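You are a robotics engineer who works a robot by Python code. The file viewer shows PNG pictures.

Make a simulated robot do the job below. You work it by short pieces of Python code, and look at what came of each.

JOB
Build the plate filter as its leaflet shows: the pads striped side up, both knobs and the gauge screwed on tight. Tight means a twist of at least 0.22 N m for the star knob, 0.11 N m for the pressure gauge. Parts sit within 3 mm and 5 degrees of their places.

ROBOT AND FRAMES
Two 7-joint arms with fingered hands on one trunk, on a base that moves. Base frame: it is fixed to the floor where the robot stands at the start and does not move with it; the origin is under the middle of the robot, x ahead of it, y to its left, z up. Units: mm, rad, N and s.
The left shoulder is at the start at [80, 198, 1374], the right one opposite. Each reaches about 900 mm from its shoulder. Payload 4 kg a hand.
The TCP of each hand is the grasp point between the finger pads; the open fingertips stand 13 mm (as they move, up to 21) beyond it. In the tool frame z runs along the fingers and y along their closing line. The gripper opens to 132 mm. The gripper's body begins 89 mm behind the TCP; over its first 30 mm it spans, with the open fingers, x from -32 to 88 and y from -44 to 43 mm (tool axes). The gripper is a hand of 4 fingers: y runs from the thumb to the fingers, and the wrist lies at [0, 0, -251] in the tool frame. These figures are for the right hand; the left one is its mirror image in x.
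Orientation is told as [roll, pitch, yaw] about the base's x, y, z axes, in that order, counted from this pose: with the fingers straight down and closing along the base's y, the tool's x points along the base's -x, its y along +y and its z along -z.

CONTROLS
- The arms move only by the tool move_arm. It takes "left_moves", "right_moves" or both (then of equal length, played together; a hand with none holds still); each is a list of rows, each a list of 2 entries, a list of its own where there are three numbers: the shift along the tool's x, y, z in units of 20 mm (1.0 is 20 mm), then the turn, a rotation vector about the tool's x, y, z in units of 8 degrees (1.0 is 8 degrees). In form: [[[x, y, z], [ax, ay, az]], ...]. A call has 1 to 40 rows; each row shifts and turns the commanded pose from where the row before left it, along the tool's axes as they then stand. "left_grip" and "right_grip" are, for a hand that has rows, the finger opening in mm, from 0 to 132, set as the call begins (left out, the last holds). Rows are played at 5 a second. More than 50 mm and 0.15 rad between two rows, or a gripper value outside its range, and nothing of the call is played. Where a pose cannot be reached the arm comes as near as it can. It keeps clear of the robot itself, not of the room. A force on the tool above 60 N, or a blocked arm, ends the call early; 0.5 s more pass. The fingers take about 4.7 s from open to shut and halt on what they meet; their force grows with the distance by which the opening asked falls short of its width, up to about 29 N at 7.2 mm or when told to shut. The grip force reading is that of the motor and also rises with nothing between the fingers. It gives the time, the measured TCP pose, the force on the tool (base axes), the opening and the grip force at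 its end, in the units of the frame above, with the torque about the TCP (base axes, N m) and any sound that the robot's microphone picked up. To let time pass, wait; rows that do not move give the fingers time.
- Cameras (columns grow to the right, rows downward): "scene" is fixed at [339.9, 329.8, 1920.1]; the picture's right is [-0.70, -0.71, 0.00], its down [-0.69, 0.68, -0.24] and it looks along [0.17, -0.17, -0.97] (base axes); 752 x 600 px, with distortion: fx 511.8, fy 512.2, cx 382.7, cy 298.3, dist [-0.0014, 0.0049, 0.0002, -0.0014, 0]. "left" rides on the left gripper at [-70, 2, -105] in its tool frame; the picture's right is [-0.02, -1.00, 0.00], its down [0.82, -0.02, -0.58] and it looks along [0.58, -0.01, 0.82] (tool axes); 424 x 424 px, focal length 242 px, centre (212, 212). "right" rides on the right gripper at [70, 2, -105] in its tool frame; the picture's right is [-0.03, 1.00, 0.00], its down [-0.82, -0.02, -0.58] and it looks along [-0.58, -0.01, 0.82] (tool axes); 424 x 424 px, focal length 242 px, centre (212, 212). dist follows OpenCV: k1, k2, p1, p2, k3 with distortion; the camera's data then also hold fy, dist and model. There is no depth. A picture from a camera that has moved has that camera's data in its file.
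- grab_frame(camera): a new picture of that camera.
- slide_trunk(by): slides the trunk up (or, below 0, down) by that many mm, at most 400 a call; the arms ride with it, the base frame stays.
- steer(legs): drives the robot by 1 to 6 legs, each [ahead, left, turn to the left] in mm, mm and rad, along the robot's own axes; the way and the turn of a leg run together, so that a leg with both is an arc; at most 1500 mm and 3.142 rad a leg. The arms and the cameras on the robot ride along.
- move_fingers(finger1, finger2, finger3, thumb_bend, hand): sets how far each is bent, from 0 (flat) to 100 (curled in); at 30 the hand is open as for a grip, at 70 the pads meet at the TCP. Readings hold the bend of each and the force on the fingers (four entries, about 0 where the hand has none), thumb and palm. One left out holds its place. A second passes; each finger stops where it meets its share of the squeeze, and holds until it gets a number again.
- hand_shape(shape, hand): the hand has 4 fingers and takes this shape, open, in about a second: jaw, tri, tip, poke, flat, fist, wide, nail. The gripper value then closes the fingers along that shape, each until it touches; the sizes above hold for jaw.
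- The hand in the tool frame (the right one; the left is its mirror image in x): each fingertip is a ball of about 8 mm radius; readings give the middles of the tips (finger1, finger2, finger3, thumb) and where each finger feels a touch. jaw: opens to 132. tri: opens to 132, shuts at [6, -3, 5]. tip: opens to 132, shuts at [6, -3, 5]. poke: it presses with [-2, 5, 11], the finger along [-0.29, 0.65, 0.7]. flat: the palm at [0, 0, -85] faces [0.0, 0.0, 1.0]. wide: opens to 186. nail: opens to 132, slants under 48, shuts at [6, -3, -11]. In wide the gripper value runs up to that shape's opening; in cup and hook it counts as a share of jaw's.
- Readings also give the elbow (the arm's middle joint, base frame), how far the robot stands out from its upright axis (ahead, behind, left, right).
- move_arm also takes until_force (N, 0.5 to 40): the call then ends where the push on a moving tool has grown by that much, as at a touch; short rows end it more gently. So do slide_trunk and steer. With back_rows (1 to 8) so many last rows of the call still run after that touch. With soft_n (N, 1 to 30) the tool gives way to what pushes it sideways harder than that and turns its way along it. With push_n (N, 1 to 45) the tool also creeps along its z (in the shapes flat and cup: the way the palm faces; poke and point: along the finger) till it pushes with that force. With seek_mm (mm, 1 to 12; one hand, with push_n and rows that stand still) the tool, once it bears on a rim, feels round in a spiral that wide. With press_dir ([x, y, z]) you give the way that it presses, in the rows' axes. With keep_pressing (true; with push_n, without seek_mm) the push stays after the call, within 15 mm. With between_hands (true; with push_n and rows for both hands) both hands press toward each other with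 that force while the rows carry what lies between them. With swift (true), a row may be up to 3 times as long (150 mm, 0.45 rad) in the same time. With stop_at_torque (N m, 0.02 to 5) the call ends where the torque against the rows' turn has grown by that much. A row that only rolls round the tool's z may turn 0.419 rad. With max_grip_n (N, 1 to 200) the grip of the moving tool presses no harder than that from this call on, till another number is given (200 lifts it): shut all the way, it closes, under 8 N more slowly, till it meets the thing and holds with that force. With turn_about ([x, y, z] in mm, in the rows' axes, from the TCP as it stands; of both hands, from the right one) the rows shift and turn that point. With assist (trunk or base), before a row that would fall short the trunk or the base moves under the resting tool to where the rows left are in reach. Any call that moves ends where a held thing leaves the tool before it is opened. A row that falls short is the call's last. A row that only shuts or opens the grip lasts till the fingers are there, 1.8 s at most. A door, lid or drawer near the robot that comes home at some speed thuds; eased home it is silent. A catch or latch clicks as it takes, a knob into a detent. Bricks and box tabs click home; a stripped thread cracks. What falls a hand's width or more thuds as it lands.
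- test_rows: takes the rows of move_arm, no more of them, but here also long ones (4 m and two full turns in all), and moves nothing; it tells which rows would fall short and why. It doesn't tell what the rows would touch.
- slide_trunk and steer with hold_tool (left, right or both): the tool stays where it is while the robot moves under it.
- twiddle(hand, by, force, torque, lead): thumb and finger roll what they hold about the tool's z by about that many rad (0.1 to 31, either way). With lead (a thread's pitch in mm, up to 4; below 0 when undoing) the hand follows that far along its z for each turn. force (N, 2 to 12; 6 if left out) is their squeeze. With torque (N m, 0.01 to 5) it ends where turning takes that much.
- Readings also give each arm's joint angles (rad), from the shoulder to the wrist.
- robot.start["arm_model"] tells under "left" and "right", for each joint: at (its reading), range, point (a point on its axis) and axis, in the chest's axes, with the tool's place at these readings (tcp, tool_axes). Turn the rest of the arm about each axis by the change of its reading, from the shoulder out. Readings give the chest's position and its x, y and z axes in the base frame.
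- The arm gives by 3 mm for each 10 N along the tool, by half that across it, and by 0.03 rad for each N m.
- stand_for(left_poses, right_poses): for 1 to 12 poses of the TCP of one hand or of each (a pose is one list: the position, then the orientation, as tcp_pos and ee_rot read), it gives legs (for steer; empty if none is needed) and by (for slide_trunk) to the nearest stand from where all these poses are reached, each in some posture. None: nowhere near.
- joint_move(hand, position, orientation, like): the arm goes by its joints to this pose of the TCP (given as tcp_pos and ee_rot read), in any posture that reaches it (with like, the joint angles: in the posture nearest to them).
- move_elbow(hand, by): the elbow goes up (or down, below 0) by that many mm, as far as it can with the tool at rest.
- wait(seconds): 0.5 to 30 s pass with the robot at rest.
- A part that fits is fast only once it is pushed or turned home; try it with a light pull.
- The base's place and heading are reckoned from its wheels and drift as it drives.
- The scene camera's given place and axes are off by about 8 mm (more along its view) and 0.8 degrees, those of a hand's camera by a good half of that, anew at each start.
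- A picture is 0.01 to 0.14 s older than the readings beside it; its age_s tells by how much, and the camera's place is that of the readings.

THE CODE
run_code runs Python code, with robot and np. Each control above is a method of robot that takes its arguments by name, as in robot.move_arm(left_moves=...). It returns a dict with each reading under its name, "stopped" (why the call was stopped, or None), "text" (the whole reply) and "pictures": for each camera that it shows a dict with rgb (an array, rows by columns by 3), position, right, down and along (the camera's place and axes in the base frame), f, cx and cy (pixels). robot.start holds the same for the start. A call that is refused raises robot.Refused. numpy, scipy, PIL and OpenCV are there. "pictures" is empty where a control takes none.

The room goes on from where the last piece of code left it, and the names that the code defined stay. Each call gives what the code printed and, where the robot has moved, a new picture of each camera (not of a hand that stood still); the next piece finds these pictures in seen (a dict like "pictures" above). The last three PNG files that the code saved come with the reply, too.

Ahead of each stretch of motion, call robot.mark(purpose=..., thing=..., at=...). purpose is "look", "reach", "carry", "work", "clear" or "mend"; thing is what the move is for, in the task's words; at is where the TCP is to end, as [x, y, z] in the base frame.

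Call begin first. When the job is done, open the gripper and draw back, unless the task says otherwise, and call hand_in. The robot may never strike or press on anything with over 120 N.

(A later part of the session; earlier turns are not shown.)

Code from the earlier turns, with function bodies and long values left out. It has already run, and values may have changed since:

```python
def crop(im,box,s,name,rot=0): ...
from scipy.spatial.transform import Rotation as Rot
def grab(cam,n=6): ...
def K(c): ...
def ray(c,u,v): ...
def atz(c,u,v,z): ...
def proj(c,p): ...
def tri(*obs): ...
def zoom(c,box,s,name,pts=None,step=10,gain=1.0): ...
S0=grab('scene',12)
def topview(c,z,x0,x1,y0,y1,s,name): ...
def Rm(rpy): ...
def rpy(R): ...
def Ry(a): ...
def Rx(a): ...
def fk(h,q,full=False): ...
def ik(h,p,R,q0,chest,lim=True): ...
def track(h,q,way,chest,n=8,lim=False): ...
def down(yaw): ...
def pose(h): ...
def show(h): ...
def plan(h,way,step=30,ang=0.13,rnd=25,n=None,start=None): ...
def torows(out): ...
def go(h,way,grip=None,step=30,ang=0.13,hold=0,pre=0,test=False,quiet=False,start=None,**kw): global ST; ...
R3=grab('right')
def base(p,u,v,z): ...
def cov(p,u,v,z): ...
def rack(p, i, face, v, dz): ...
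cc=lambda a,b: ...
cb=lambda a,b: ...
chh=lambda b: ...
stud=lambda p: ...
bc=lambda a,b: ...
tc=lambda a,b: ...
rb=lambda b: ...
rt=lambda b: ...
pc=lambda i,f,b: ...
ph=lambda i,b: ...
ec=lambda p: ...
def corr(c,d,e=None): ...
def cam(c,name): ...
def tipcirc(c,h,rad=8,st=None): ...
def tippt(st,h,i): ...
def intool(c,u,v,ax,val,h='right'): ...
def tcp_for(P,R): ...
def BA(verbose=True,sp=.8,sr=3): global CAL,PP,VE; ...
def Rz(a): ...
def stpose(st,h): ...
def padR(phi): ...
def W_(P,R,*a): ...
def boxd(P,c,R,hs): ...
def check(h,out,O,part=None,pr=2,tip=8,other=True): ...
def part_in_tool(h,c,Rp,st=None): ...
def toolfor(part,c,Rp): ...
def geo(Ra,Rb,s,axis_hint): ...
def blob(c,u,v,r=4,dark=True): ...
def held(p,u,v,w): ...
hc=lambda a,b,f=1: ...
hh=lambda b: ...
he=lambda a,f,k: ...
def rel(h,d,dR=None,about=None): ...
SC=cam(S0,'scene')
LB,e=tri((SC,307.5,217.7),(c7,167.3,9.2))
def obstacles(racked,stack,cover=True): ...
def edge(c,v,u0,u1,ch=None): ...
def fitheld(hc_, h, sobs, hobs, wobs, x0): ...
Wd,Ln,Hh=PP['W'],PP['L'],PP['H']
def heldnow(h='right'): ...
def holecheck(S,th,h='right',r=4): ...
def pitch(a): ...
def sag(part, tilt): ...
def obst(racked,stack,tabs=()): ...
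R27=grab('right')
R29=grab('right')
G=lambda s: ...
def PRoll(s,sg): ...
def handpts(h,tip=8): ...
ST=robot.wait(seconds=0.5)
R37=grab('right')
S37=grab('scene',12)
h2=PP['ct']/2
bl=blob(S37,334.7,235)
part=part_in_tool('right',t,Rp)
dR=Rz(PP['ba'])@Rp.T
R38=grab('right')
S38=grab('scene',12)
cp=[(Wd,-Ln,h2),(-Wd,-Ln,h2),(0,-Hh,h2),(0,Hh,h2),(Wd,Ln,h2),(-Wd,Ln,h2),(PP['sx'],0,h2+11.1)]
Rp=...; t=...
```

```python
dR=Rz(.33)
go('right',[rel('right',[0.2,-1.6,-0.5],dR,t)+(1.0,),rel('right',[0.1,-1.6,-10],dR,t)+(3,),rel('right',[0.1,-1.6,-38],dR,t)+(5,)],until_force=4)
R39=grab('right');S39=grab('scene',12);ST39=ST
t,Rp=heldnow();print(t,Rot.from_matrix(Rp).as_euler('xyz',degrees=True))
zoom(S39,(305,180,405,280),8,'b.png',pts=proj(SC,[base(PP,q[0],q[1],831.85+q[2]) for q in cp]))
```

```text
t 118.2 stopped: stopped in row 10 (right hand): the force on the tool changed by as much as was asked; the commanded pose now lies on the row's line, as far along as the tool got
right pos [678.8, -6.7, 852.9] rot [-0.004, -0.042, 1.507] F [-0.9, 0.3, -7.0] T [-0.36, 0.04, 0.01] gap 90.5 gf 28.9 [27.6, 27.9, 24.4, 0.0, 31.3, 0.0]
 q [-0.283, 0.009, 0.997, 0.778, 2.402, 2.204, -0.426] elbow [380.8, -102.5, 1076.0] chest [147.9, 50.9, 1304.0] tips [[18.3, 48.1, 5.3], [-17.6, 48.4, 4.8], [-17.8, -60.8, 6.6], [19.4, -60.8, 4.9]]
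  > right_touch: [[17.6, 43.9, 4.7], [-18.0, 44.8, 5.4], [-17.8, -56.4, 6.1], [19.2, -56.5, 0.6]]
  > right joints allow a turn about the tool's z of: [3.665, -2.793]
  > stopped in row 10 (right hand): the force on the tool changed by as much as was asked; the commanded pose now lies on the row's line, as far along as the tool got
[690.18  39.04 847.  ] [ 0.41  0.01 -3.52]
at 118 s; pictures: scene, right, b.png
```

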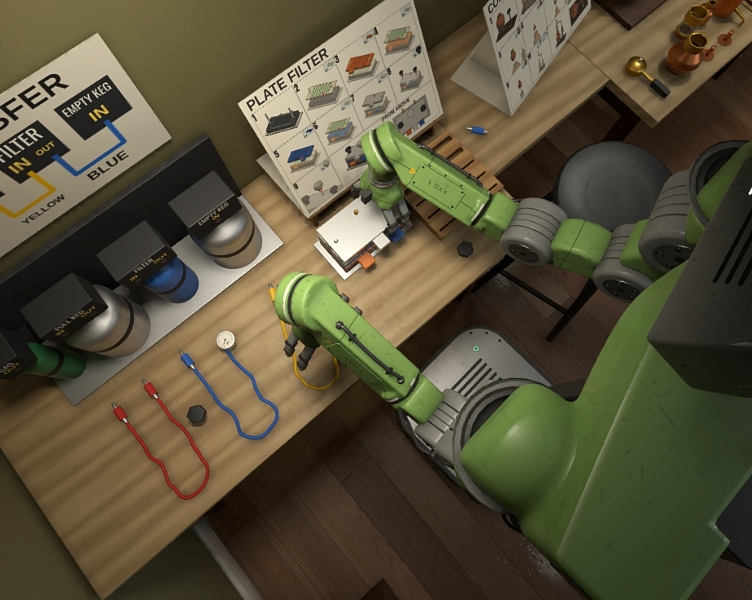

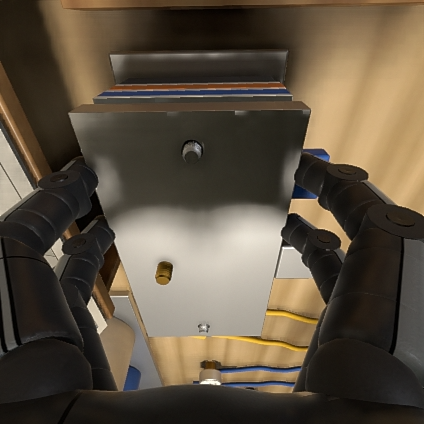

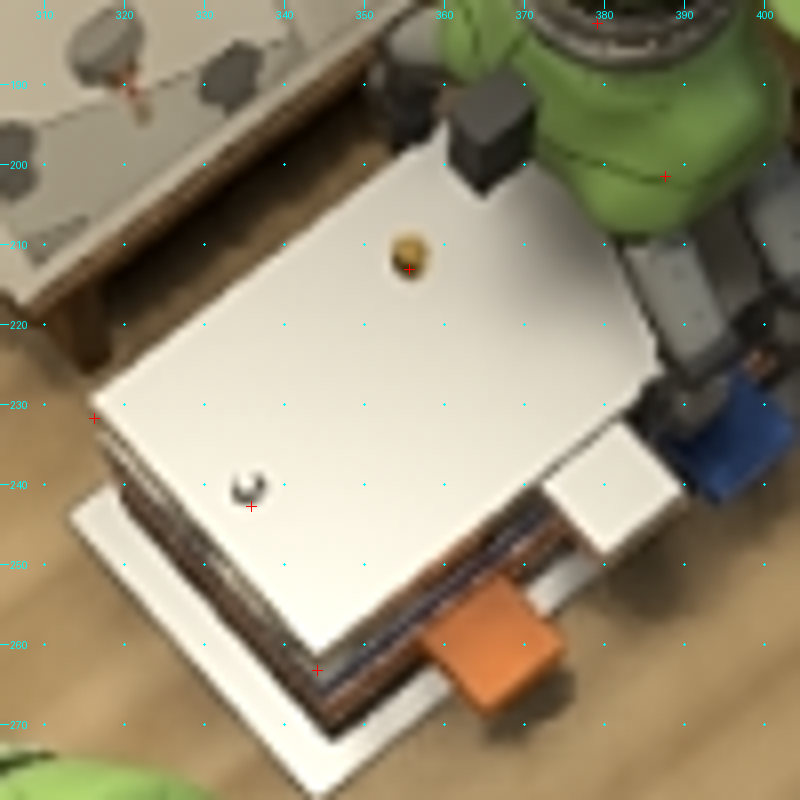

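```python
go('right',[rel('right',[-0.5,0,-17])],step=3,until_force=8)
t,Rp=heldnow();print(t,Rot.from_matrix(Rp).as_euler('xyz',degrees=True))
R40=grab('right');S40=grab('scene',12);ST40=ST
zoom(R40,(40,20,340,360),3,'a.png',step=20,gain=1.4,pts=proj(cam(R40,'right'),[rt(1)(PP),rt(-1)(PP)]))
zoom(R3,(245,215,300,275),14,'b.png',gain=2,step=5)
zoom(R29,(360,205,424,285),12,'c.png',gain=2.2,step=5)
```

```text
t 120.1 stopped: stopped in row 6 (right hand): the force on the tool changed by as much as was asked; the commanded pose now lies on the row's line, as far along as the tool got
right pos [678.6, -4.2, 839.6] rot [0.001, -0.04, 1.509] F [-0.2, -0.7, -5.1] T [-0.36, 0.06, -0.04] gap 90.9 gf 29.7 [27.9, 28.3, 24.7, 0.0, 31.5, 0.0]
 q [-0.284, 0.019, 0.956, 0.782, 2.424, 2.164, -0.4] elbow [380.6, -101.8, 1071.8] chest [147.8, 50.9, 1304.0] tips [[18.3, 48.1, 5.3], [-17.6, 48.4, 4.8], [-17.8, -60.8, 6.6], [19.4, -60.8, 4.9]]
  > right_touch: [[17.5, 44.2, 4.4], [-17.9, 43.7, 4.9], [-18.8, -56.3, 6.2], [19.4, -55.8, 0.2]]
  > right joints allow a turn about the tool's z of: [3.491, -2.793]
  > stopped in row 6 (right hand): the force on the tool changed by as much as was asked; the commanded pose now lies on the row's line, as far along as the tool got
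[689.85  41.55 833.56] [ 0.29  0.3  -3.39]
at 120 s; pictures: scene, right, a.png, b.png, c.png
```

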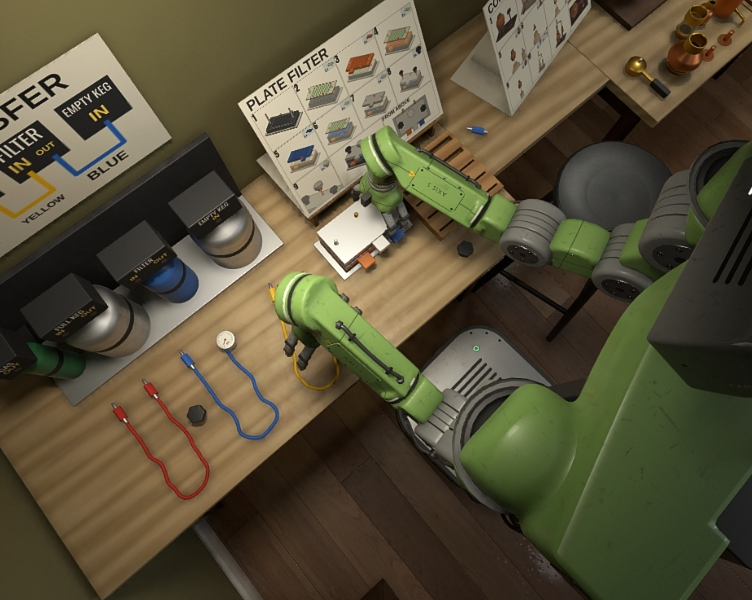

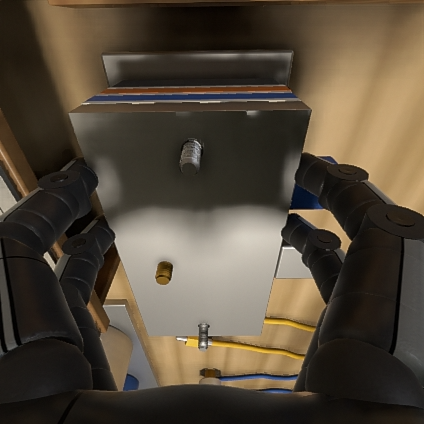

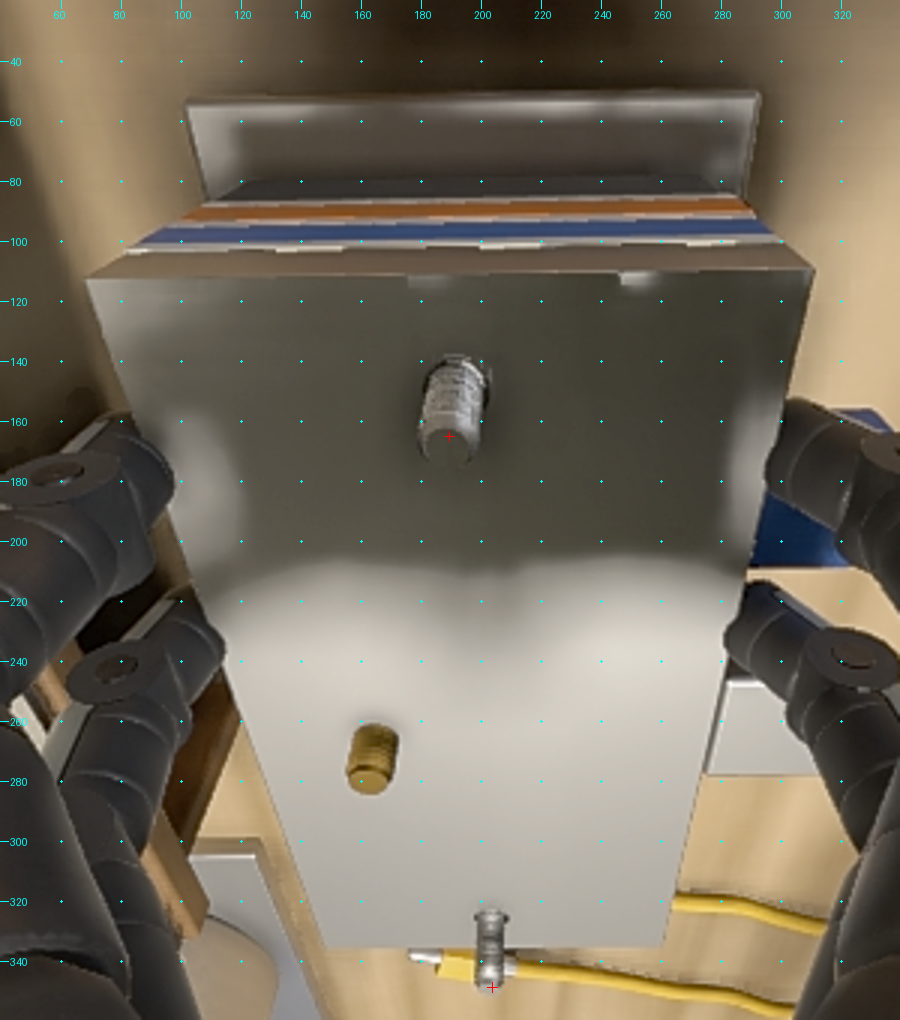

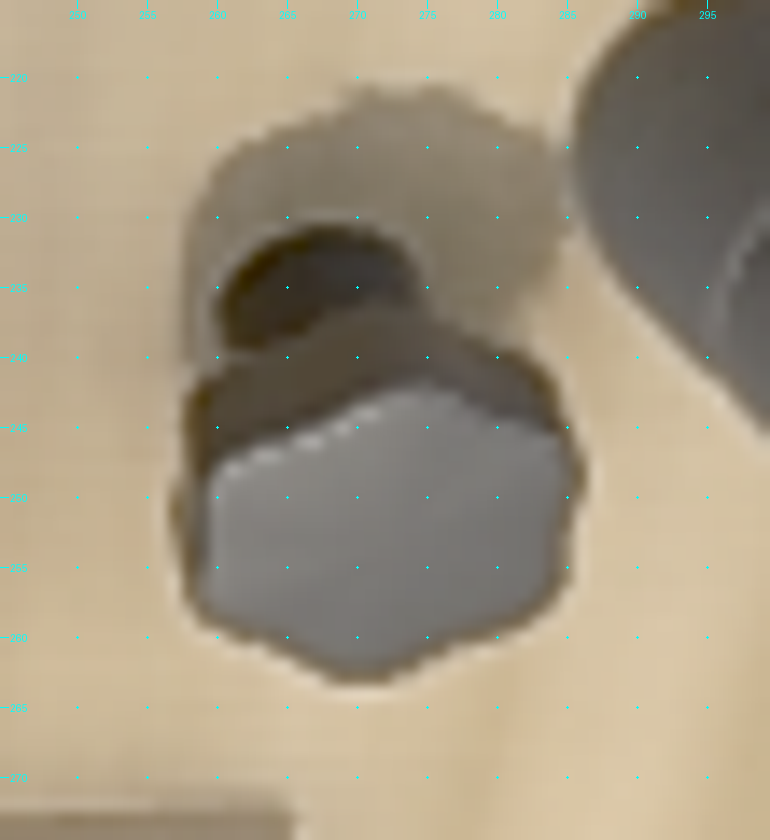

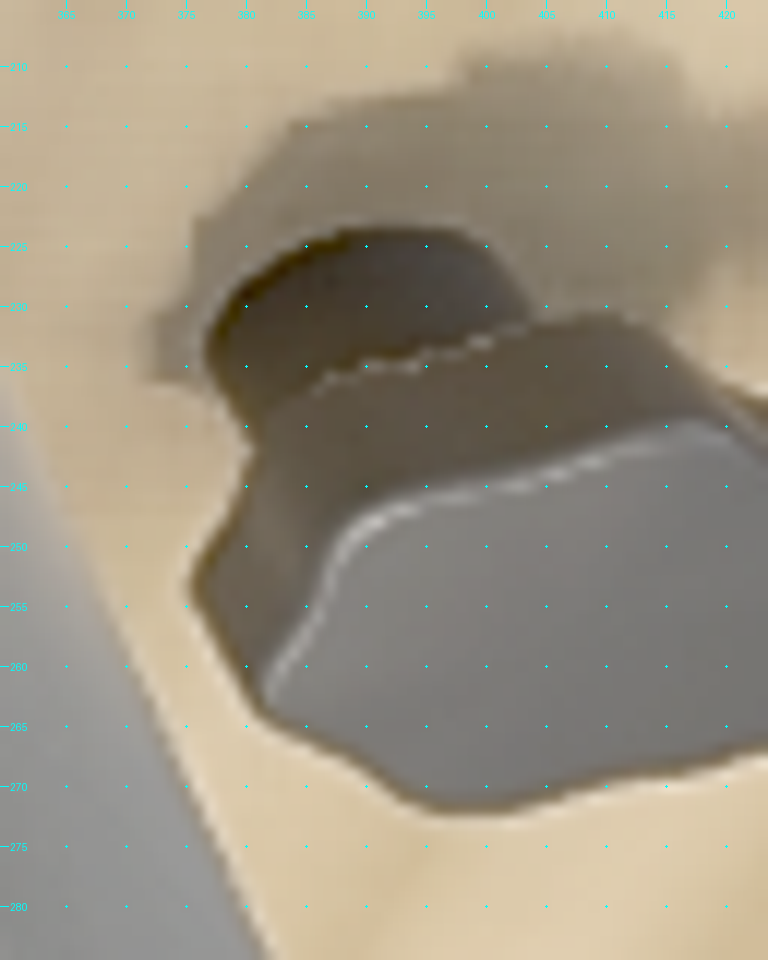

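```python
c3=corr(R3,CAL['right'],VE['R3']);c29=cam(R29,'right')
K1,e=tri((SC,464.9,248.3),(c3,272.2,253));print(K1,e)
print(tri((c3,260,248),(c29,389,248.5)),tri((c3,274.3,242),(c29,417.5,239.7)),tri((c3,270,263.3),(c29,397.5,272)))
for uv in[(274.3,242),(286.2,248.5),(284,257.5),(270,263.3),(258.8,257.5),(260,248)]:
    q=atz(c3,*uv,K1[2])-K1;print(q,np.linalg.norm(q).round(1),np.degrees(np.arctan2(q[1],q[0])).round())
q=atz(c29,417.5,239.7,K1[2])
for dz in(10,12,14,16): print(dz,proj(c29,q-[0,0,dz]))
print('stem',[np.linalg.norm((atz(c29,*uv,761)-K1)[:2]).round(1) for uv in[(376.5,233),(382,227),(390,223.5),(398,224)]])
c37=cam(R37,'right');c38=cam(R38,'right')
print('gauge',tri((SC,224.8,339.2),(c37,210.5,377.6)))
zoom(R38,(180,340,280,400),12,'a.png',gain=1.6,step=5)
zoom(R27,(210,330,290,400),12,'b.png',gain=1.6,step=5)
zoom(S0,(175,320,245,435),10,'c.png',gain=1.6,step=5)
print(atz(SC,195.7,413.3,K1[2]))
```

```text
[ 487.07 -100.14  792.66] [0.0, 0.0]
(array([ 503.12, -109.99,  792.17]), [0.0, 0.0]) (array([ 485.65, -120.15,  792.49]), [0.6, 0.6]) (array([489.59, -84.21, 794.96]), [0.6, 0.6])
[ -1.56 -19.35   0.  ] 19.4 -95.0
[-17.59  -6.65   0.  ] 18.8 -159.0
[-16.18   9.74   0.  ] 18.9 149.0
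[ 1.8 19.4  0. ] 19.5 85.0
[17.24  6.9   0.  ] 18.6 22.0
[ 16.16 -10.41   0.  ] 19.2 -33.0
10 [411.13 231.63]
12 [409.91 230.1 ]
14 [408.72 228.58]
16 [407.54 227.09]
stem [np.float64(11.8), np.float64(12.2), np.float64(13.0), np.float64(12.4)]
gauge (array([716.99, 440.67, 795.24]), [0.5, 0.5])
[637.8  590.12 792.66]
at 120 s; pictures: a.png, b.png, c.png
```

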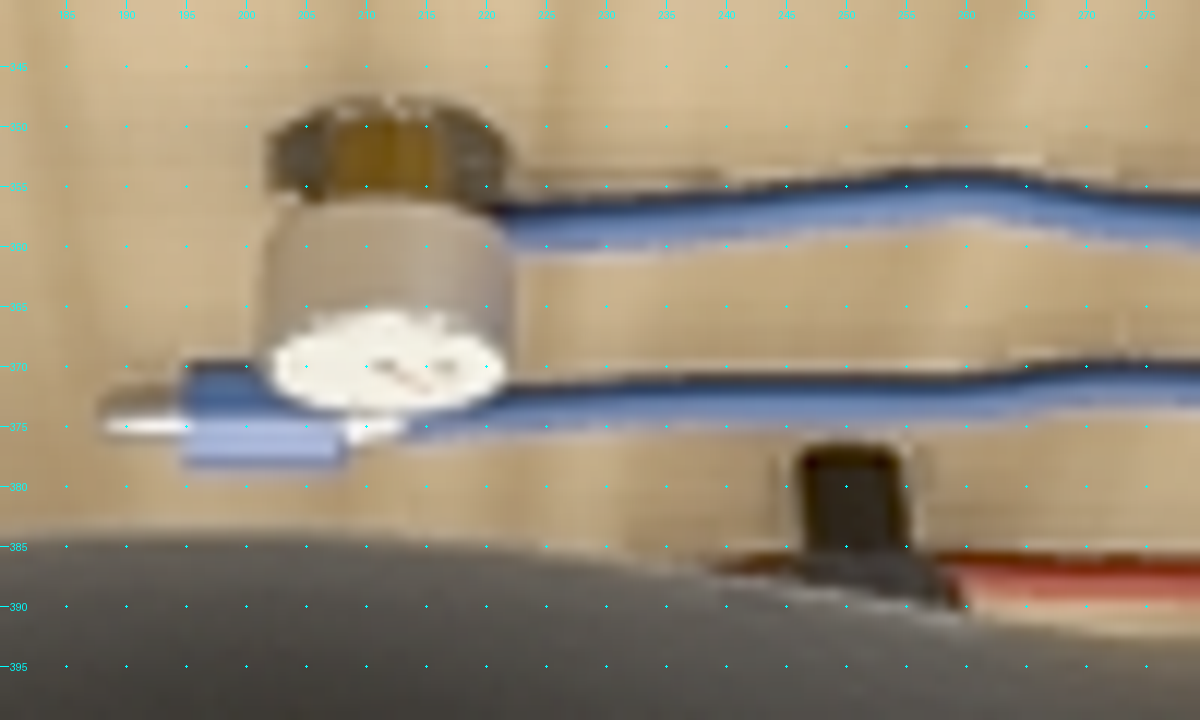

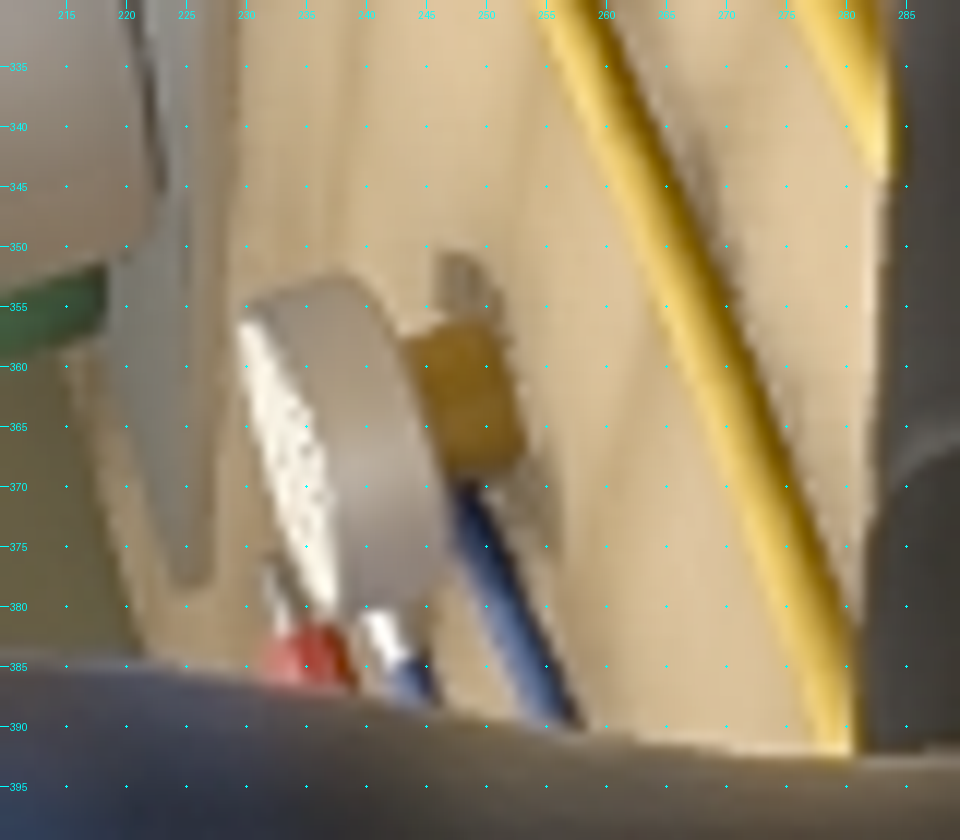

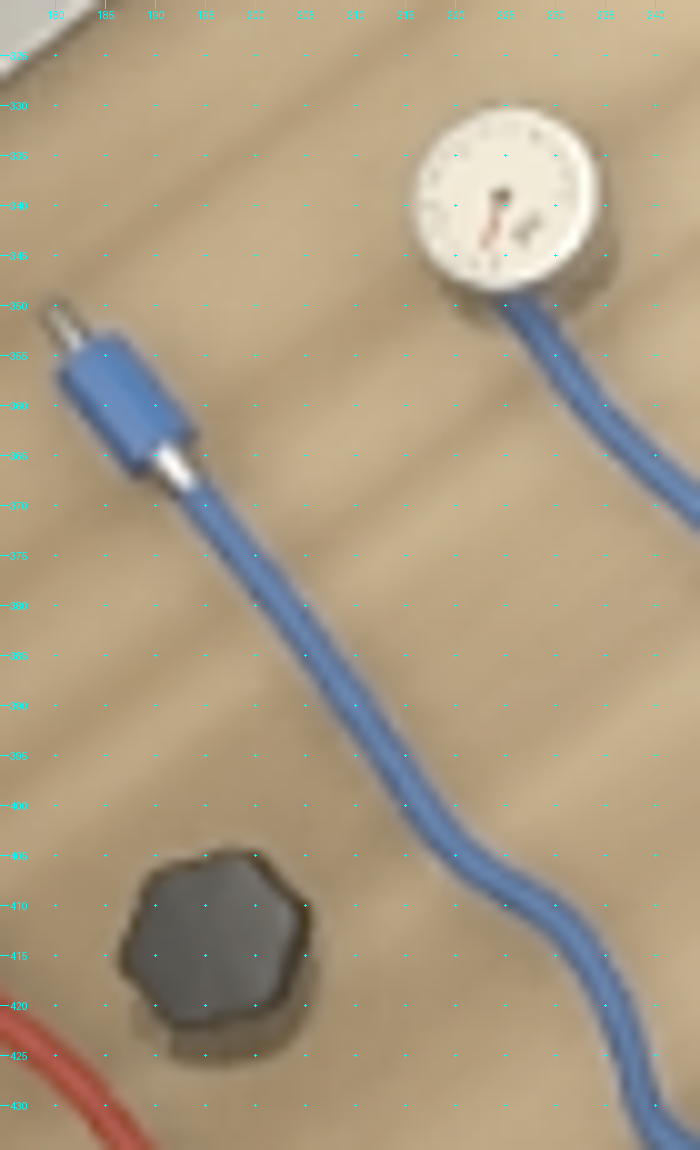

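```python
robot.mark(purpose='clear',thing='cover plate',at=[675,-8,885])
ST=robot.hand_shape(shape='tip',hand='right');show('right')
R41=grab('right');S41=grab('scene',12);ST41=ST
zoom(R41,(0,0,424,424),3,'a.png',step=20,gain=1.4,pts=proj(cam(R41,'right'),[rt(1)(PP),rt(-1)(PP)]+[base(PP,q[0],q[1],831.85+q[2]) for q in cp]))
```

```text
t 121.0 stopped: None
right pos [678.4, -4.4, 840.5] rot [-0.003, -0.041, 1.507] F [-0.7, -0.1, -0.5] T [-0.05, 0.0, 0.01] gap 130.9 gf 0.1 [0.1, 0.0, 0.0, 0.0, 0.0, 0.1]
 q [-0.286, 0.019, 0.953, 0.784, 2.428, 2.159, -0.398] elbow [382.9, -100.8, 1070.0] chest [146.5, 50.0, 1304.7] tips [[17.8, 72.2, 4.8], [-18.3, 69.8, 6.4], [-18.7, -72.2, 6.2], [18.9, -73.0, 6.1]]
at 121 s; pictures: scene, right, a.png
```

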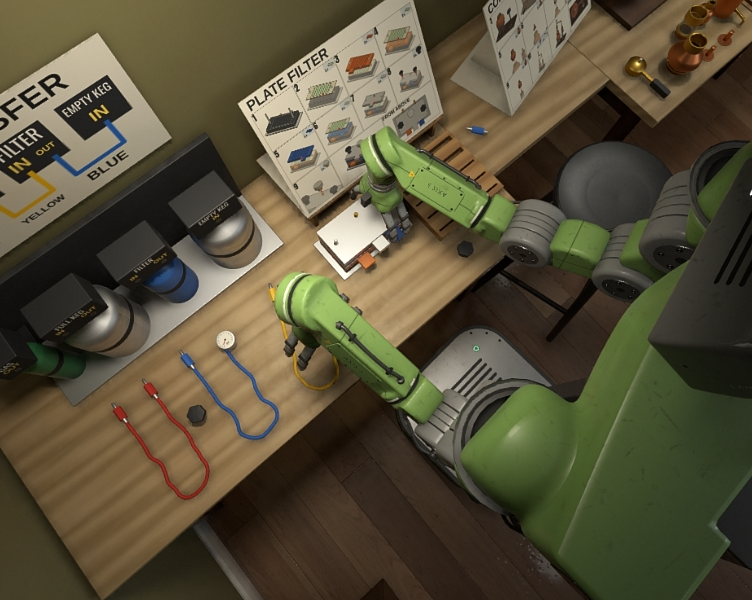

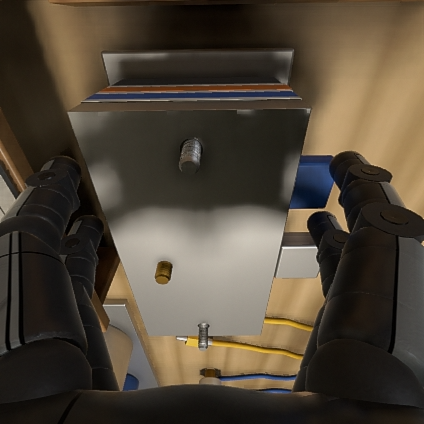

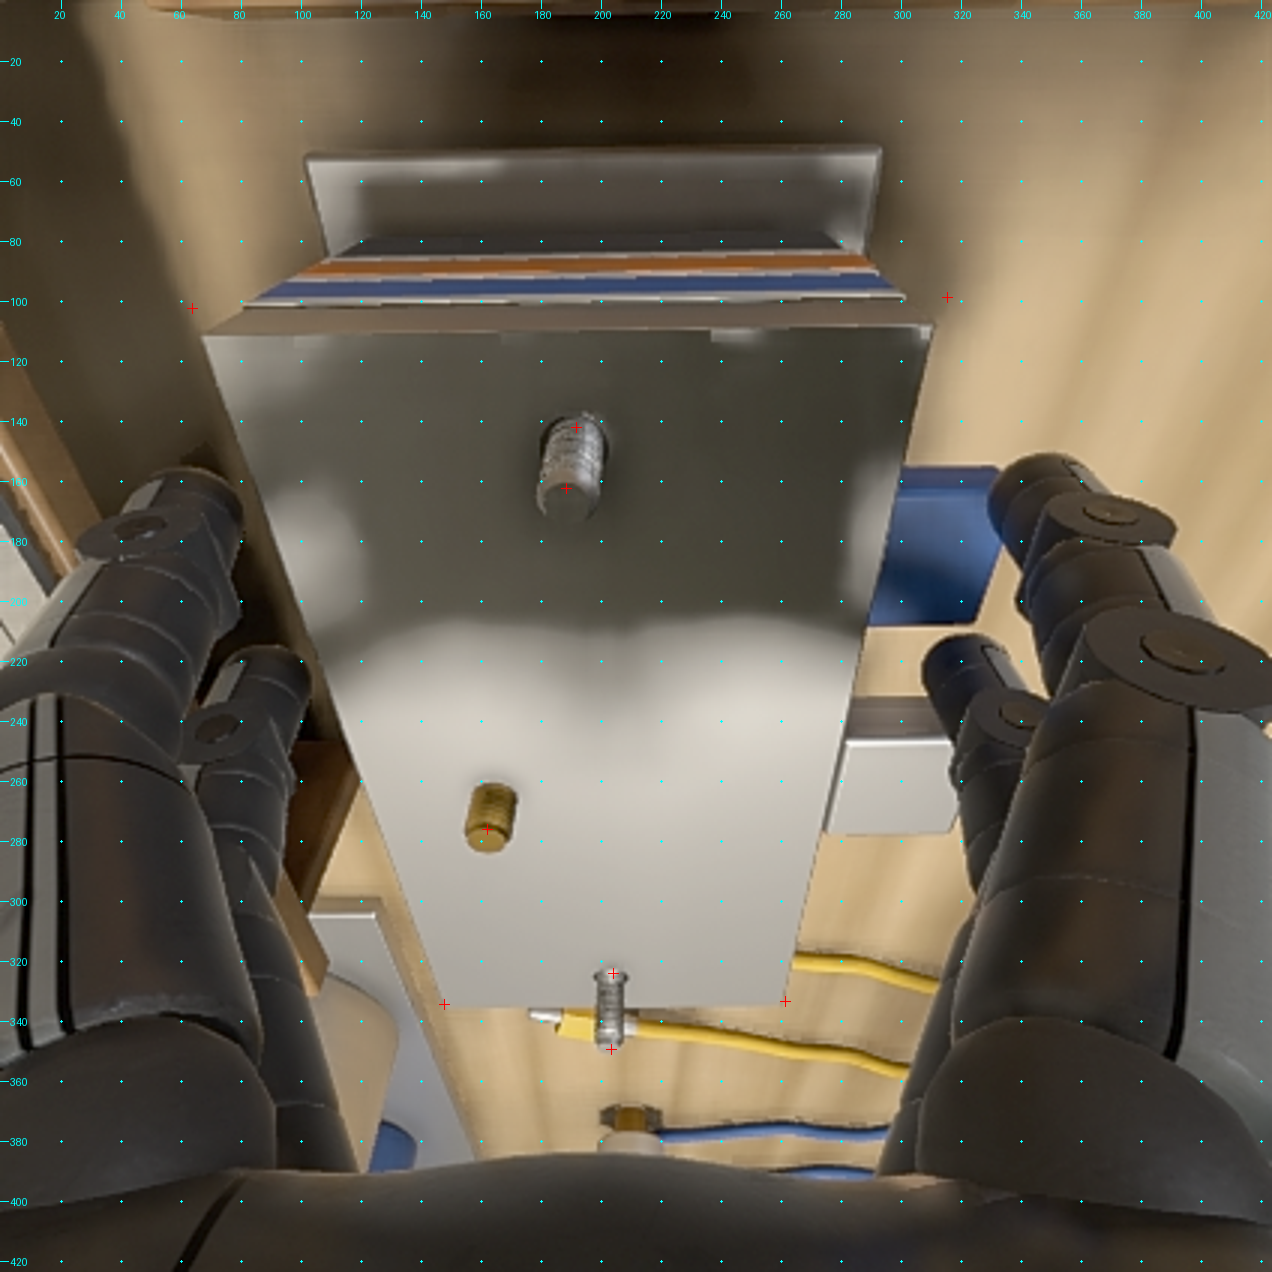

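```python
p0,Ra=pose('right')
Rk=down(145)
def pin(P,R,off): return np.array(P,float)-R@np.array(off,float)
G=lambda s:geo(Ra,Rk,s,np.array([0,0,1.]))
w=[(p0+[0,-1,28],Ra,14),(p0+[-12,-6,52],G(.06),20),((570,-55,885),G(.55)),(pin(K1+[12,6,48],Rk,[8,-2,5]),G(.95)),(pin(K1+[0,0,22],Rk,[8,-2,5]),Rk,14)]
O=obst([],839,[(46,800),(-46,815.5),(0,832)]);O.pop('cover');O['stud']=(base(PP,21.9,0,840),np.eye(3),[5,5,11]);O['knob']=([487,-100,777],np.eye(3),[19,19,16])
check('right',plan('right',w),O,tip=73)
robot.mark(purpose='reach',thing='right star knob',at=pin(K1+[0,0,-6],Rk,[8,-2,5]).tolist())
go('right',w,test=True)
```

```text
0 [678.  -4. 840.]  hand:stab0 3 [-0.28  0.03  0.94  0.78  2.43  2.15 -0.39] 0.0
1 [678.  -5. 854.]  hand:stab0 8 [-0.28  0.02  0.98  0.77  2.41  2.2  -0.42] 0.0
2 [677.  -6. 868.]  hand:stack 19 [-0.28  0.01  1.03  0.77  2.38  2.24 -0.46] 0.0
3 [670.  -9. 883.]  hand:stack 32 [-0.28 -0.04  1.1   0.77  2.34  2.3  -0.53] 0.0
4 [654. -16. 891.]  hand:stud 37 [-0.28 -0.13  1.2   0.79  2.31  2.35 -0.65] 0.0
5 [631. -27. 890.]  hand:rod-1 24 [-0.27 -0.26  1.29  0.84  2.29  2.36 -0.79] 0.0
6 [607. -38. 888.]  hand:rod-1 17 [-0.26 -0.4   1.37  0.9   2.28  2.37 -0.93] 0.0
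7 [583. -49. 886.]  hand:rod-1 25 [-0.25 -0.54  1.43  0.97  2.28  2.36 -1.06] 0.0
8 [559. -60. 879.]  hand:stack 27 [-0.24 -0.67  1.47  1.04  2.29  2.34 -1.18] 0.0
9 [535. -71. 867.]  hand:stack 31 [-0.23 -0.79  1.48  1.13  2.32  2.29 -1.28] 0.0
10 [511. -82. 855.]  hand:stab-46 42 [-0.22 -0.91  1.47  1.22  2.35  2.23 -1.38] 0.0
11 [493. -91. 844.]  hand:knob 52 [-0.21 -0.99  1.45  1.28  2.39  2.17 -1.45] 0.0
12 [485. -94. 832.]  hand:rack 47 [-0.2  -1.01  1.42  1.3   2.41  2.12 -1.47] 0.0
13 [479. -97. 820.]  hand:rack 37 [-0.19 -1.01  1.39  1.31  2.44  2.07 -1.47] 0.0
13 every row is in reach
right fingertips at the last pose, as now bent (base frame): [[453.0, -169.0, 813.0], [424.0, -147.0, 813.0], [506.0, -30.0, 814.0], [537.0, -51.0, 814.0]]
at 121 s; pictures: scene
```

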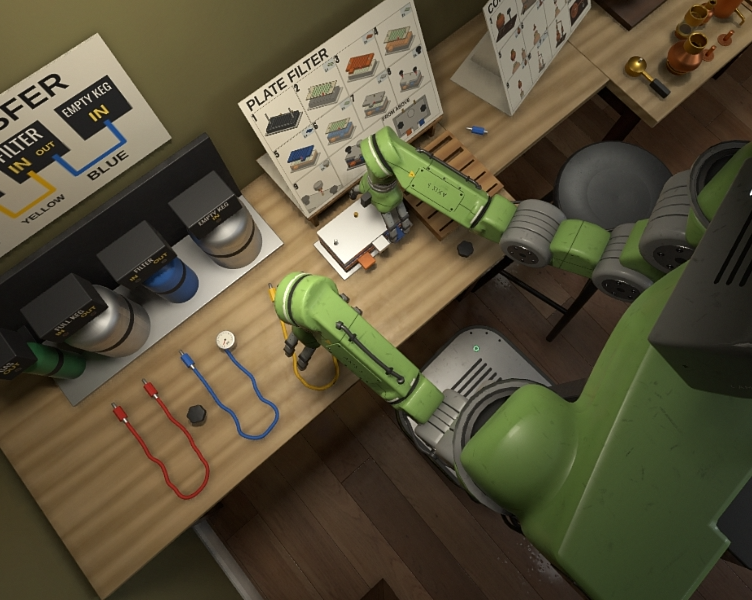

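```python
go('right',w,grip=52,hold=1)
R42=grab('right');ST42=ST
zoom(R42,(0,0,424,424),3,'a.png',step=20,gain=1.7,pts=proj(cam(R42,'right'),[K1]+[K1+Rz(25+60*k)@[19.5,0,0] for k in range(6)]))
```

```text
t 124.1 stopped: None
right pos [477.6, -99.7, 823.1] rot [0.0, -0.004, 2.529] F [0.0, 0.3, -0.2] T [0.02, 0.0, 0.01] gap 52.1 gf 0.0 [0.1, 0.0, 0.1, 0.0, 0.0, 0.0]
 q [-0.18, -1.005, 1.358, 1.363, 2.41, 2.129, -1.513] elbow [175.5, -152.3, 1067.6] chest [146.7, 50.4, 1301.5] tips [[17.6, 33.0, 5.3], [-18.1, 33.9, 5.1], [-18.0, -32.4, 5.0], [19.3, -34.2, 4.7]]
  > right joints allow a turn about the tool's z of: [4.887, -1.571]
at 124 s; pictures: scene, right, a.png
```

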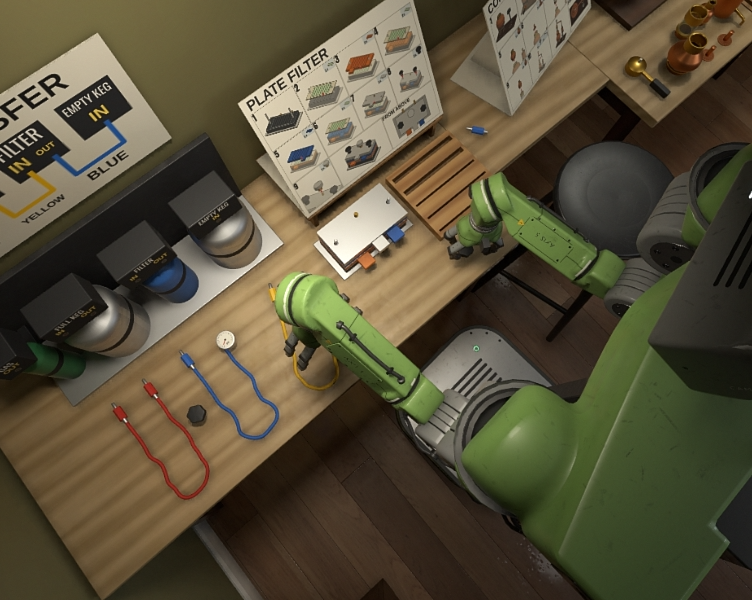

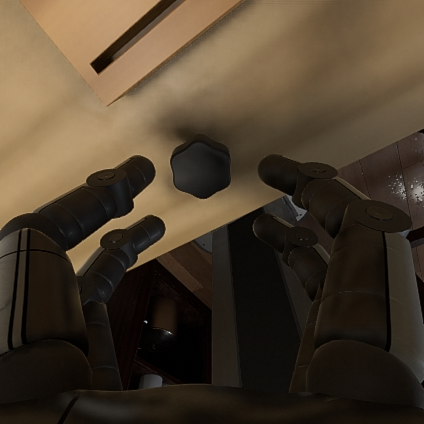

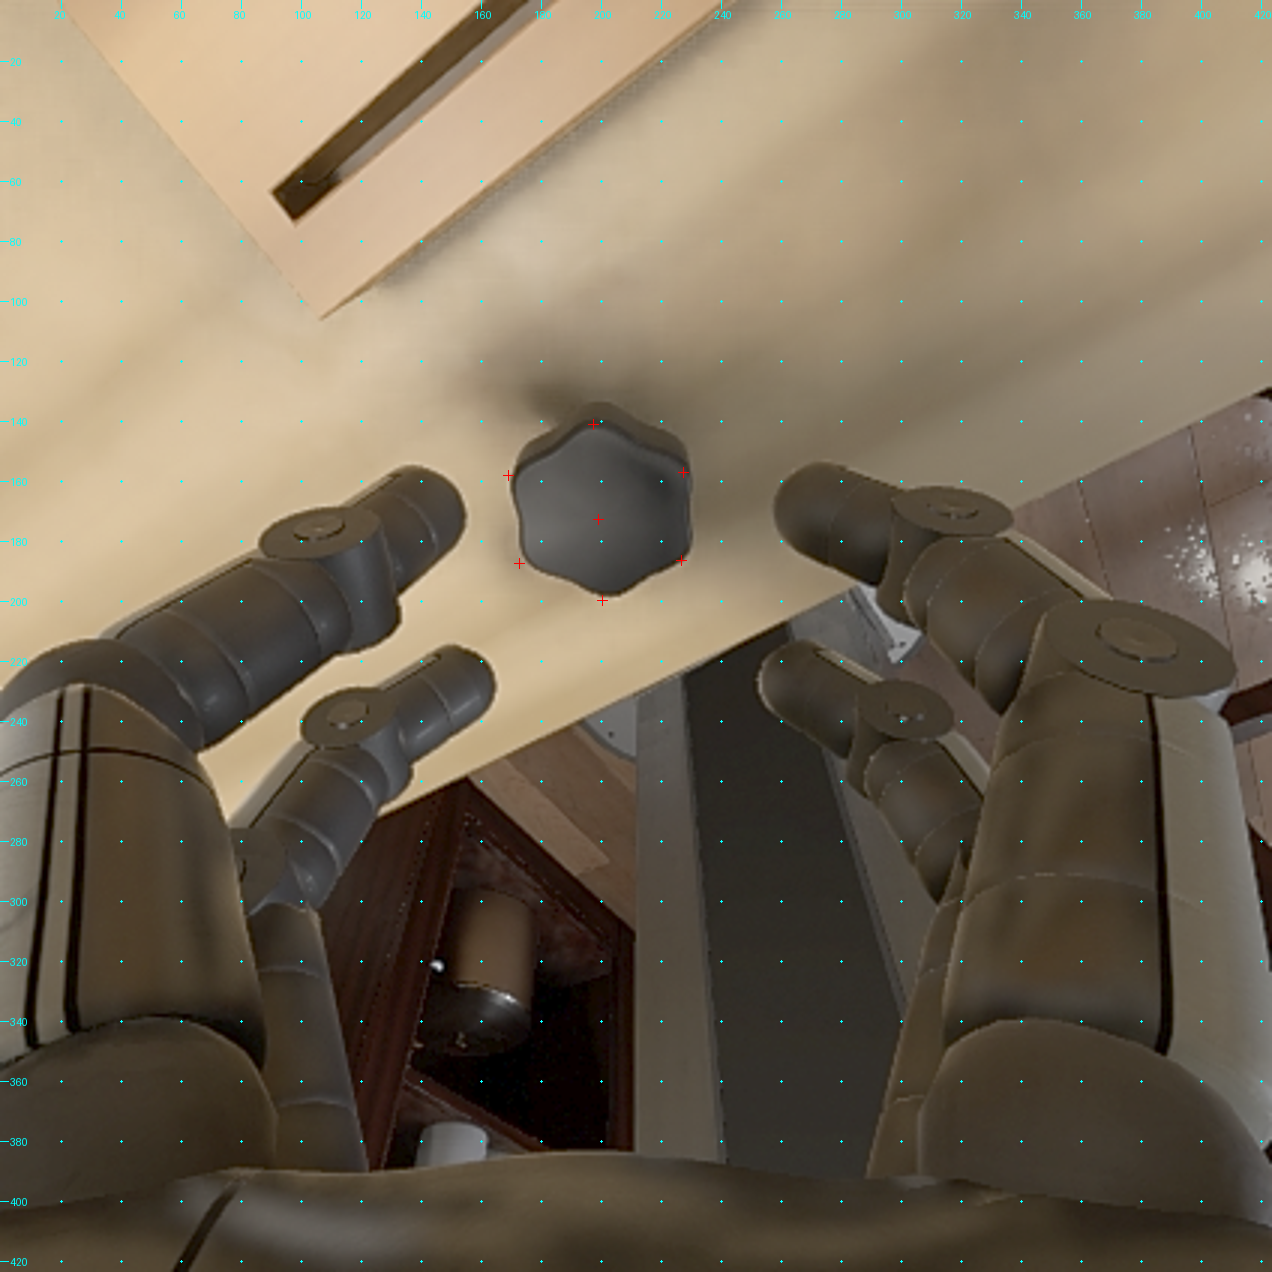

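```python
c=cam(R42,'right')
lob=[(199.5,141.5),(228,157.5),(228.5,185),(202.3,198),(175,186.5),(171.8,158.5)]
for z in(792.7,790.5):
    Q=np.array([atz(c,*uv,z) for uv in lob]);print(Q.mean(0),np.linalg.norm(Q-Q.mean(0),axis=1).mean())
Kc=np.array([atz(c,*uv,792.2) for uv in lob]).mean(0)
Rk=down(115)
w=[(pin(Kc+[0,0,9],Rk,[0,0,5]),down(122),8),W_(Kc+[0,0,-6],Rk,5)]
robot.mark(purpose='reach',thing='right star knob',at=w[-1][0].tolist())
go('right',w,grip=40,until_force=4)
R43=grab('right');ST43=ST
p,R=pose('right')
zoom(R43,(80,100,340,320),4,'a.png',step=10,gain=1.7,pts=proj(cam(R43,'right'),[p+R@[0,0,-1]]+[p+R@Rz(30+60*k)@[19.3,0,-1] for k in range(6)]))
```

```text
[ 486.62 -101.27  792.7 ] 18.835506124979425
[ 485.8  -100.55  790.5 ] 19.1472704137047
t 126.0 stopped: None
right pos [486.8, -100.6, 788.6] rot [0.0, 0.002, 2.011] F [-0.4, 0.1, -1.0] T [0.01, -0.01, 0.01] gap 38.4 gf 0.0 [0.0, 0.1, 0.0, 0.1, 0.1, 0.0]
 q [-0.176, -0.864, 1.178, 1.375, 2.435, 2.08, -0.972] elbow [185.5, -155.4, 1040.2] chest [146.0, 51.2, 1297.9] tips [[18.0, 28.4, 4.6], [-17.5, 27.3, 4.7], [-18.2, -27.6, 5.5], [18.5, -28.3, 5.6]]
  > right joints allow a turn about the tool's z of: [4.189, -2.094]
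at 126 s; pictures: scene, right, a.png
```

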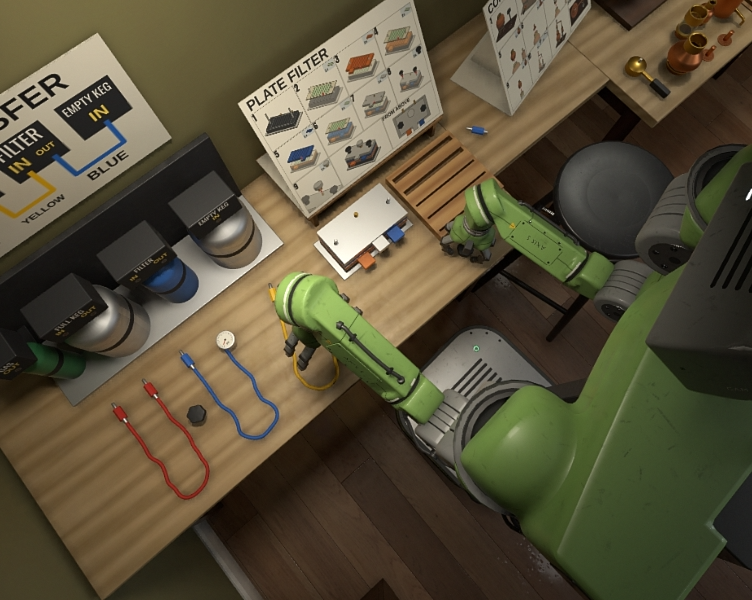

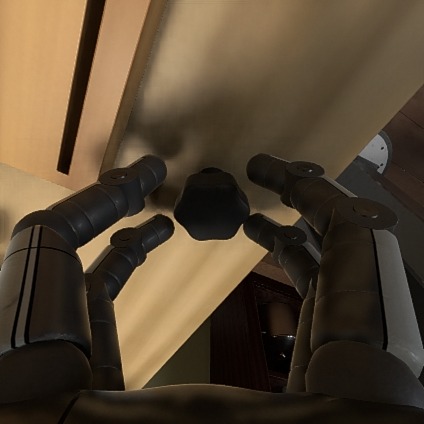

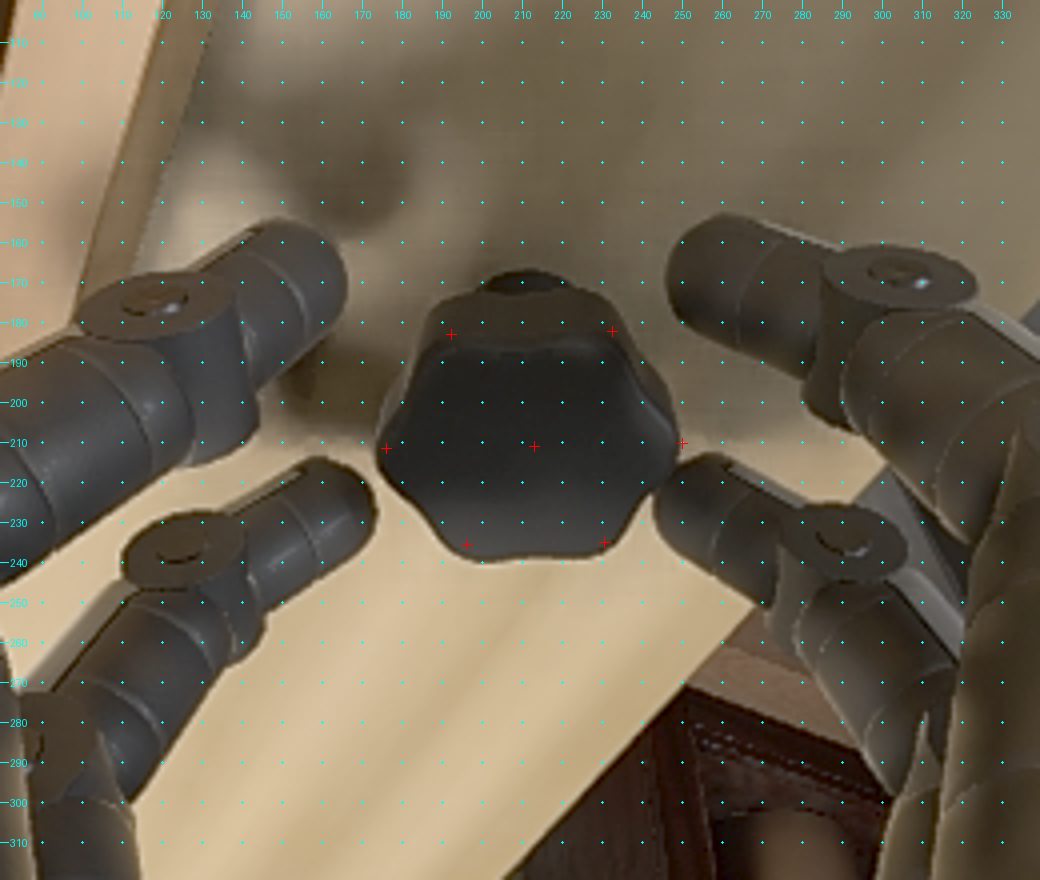

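```python
go('right',[rel('right',[0,0,2])],grip=0,hold=7,max_grip_n=16)
R44=grab('right');ST44=ST
p,R=pose('right')
zoom(R44,(130,130,290,280),7,'a.png',step=10,gain=2.2,pts=proj(cam(R44,'right'),[p+R@[0,0,-1]]+[p+R@Rz(30+60*k)@[19.3,0,-1] for k in range(6)]))
```

```text
t 127.6 stopped: None
right pos [488.9, -100.2, 791.0] rot [-0.002, 0.002, 2.012] F [0.1, 0.7, 0.5] T [-0.02, 0.0, -0.01] gap 18.2 gf 11.6 [10.9, 10.5, 11.7, 0.0, 9.6, 0.0]
 q [-0.176, -0.864, 1.182, 1.375, 2.431, 2.086, -0.976] elbow [185.1, -154.6, 1040.2] chest [146.0, 51.3, 1297.9] tips [[18.0, 16.3, 5.5], [-17.9, 18.0, 4.6], [-18.5, -16.2, 5.2], [18.9, -13.5, 3.7]]
  > right_mean force: [-0.12, -0.23, 0.16]
  > right_touch: [[15.0, 12.9, 5.3], [-14.5, 14.2, 5.6], [-15.1, -13.4, 4.9], [15.1, -12.2, 4.8]]
  > right joints allow a turn about the tool's z of: [4.189, -2.094]
at 128 s; pictures: scene, right, a.png
```

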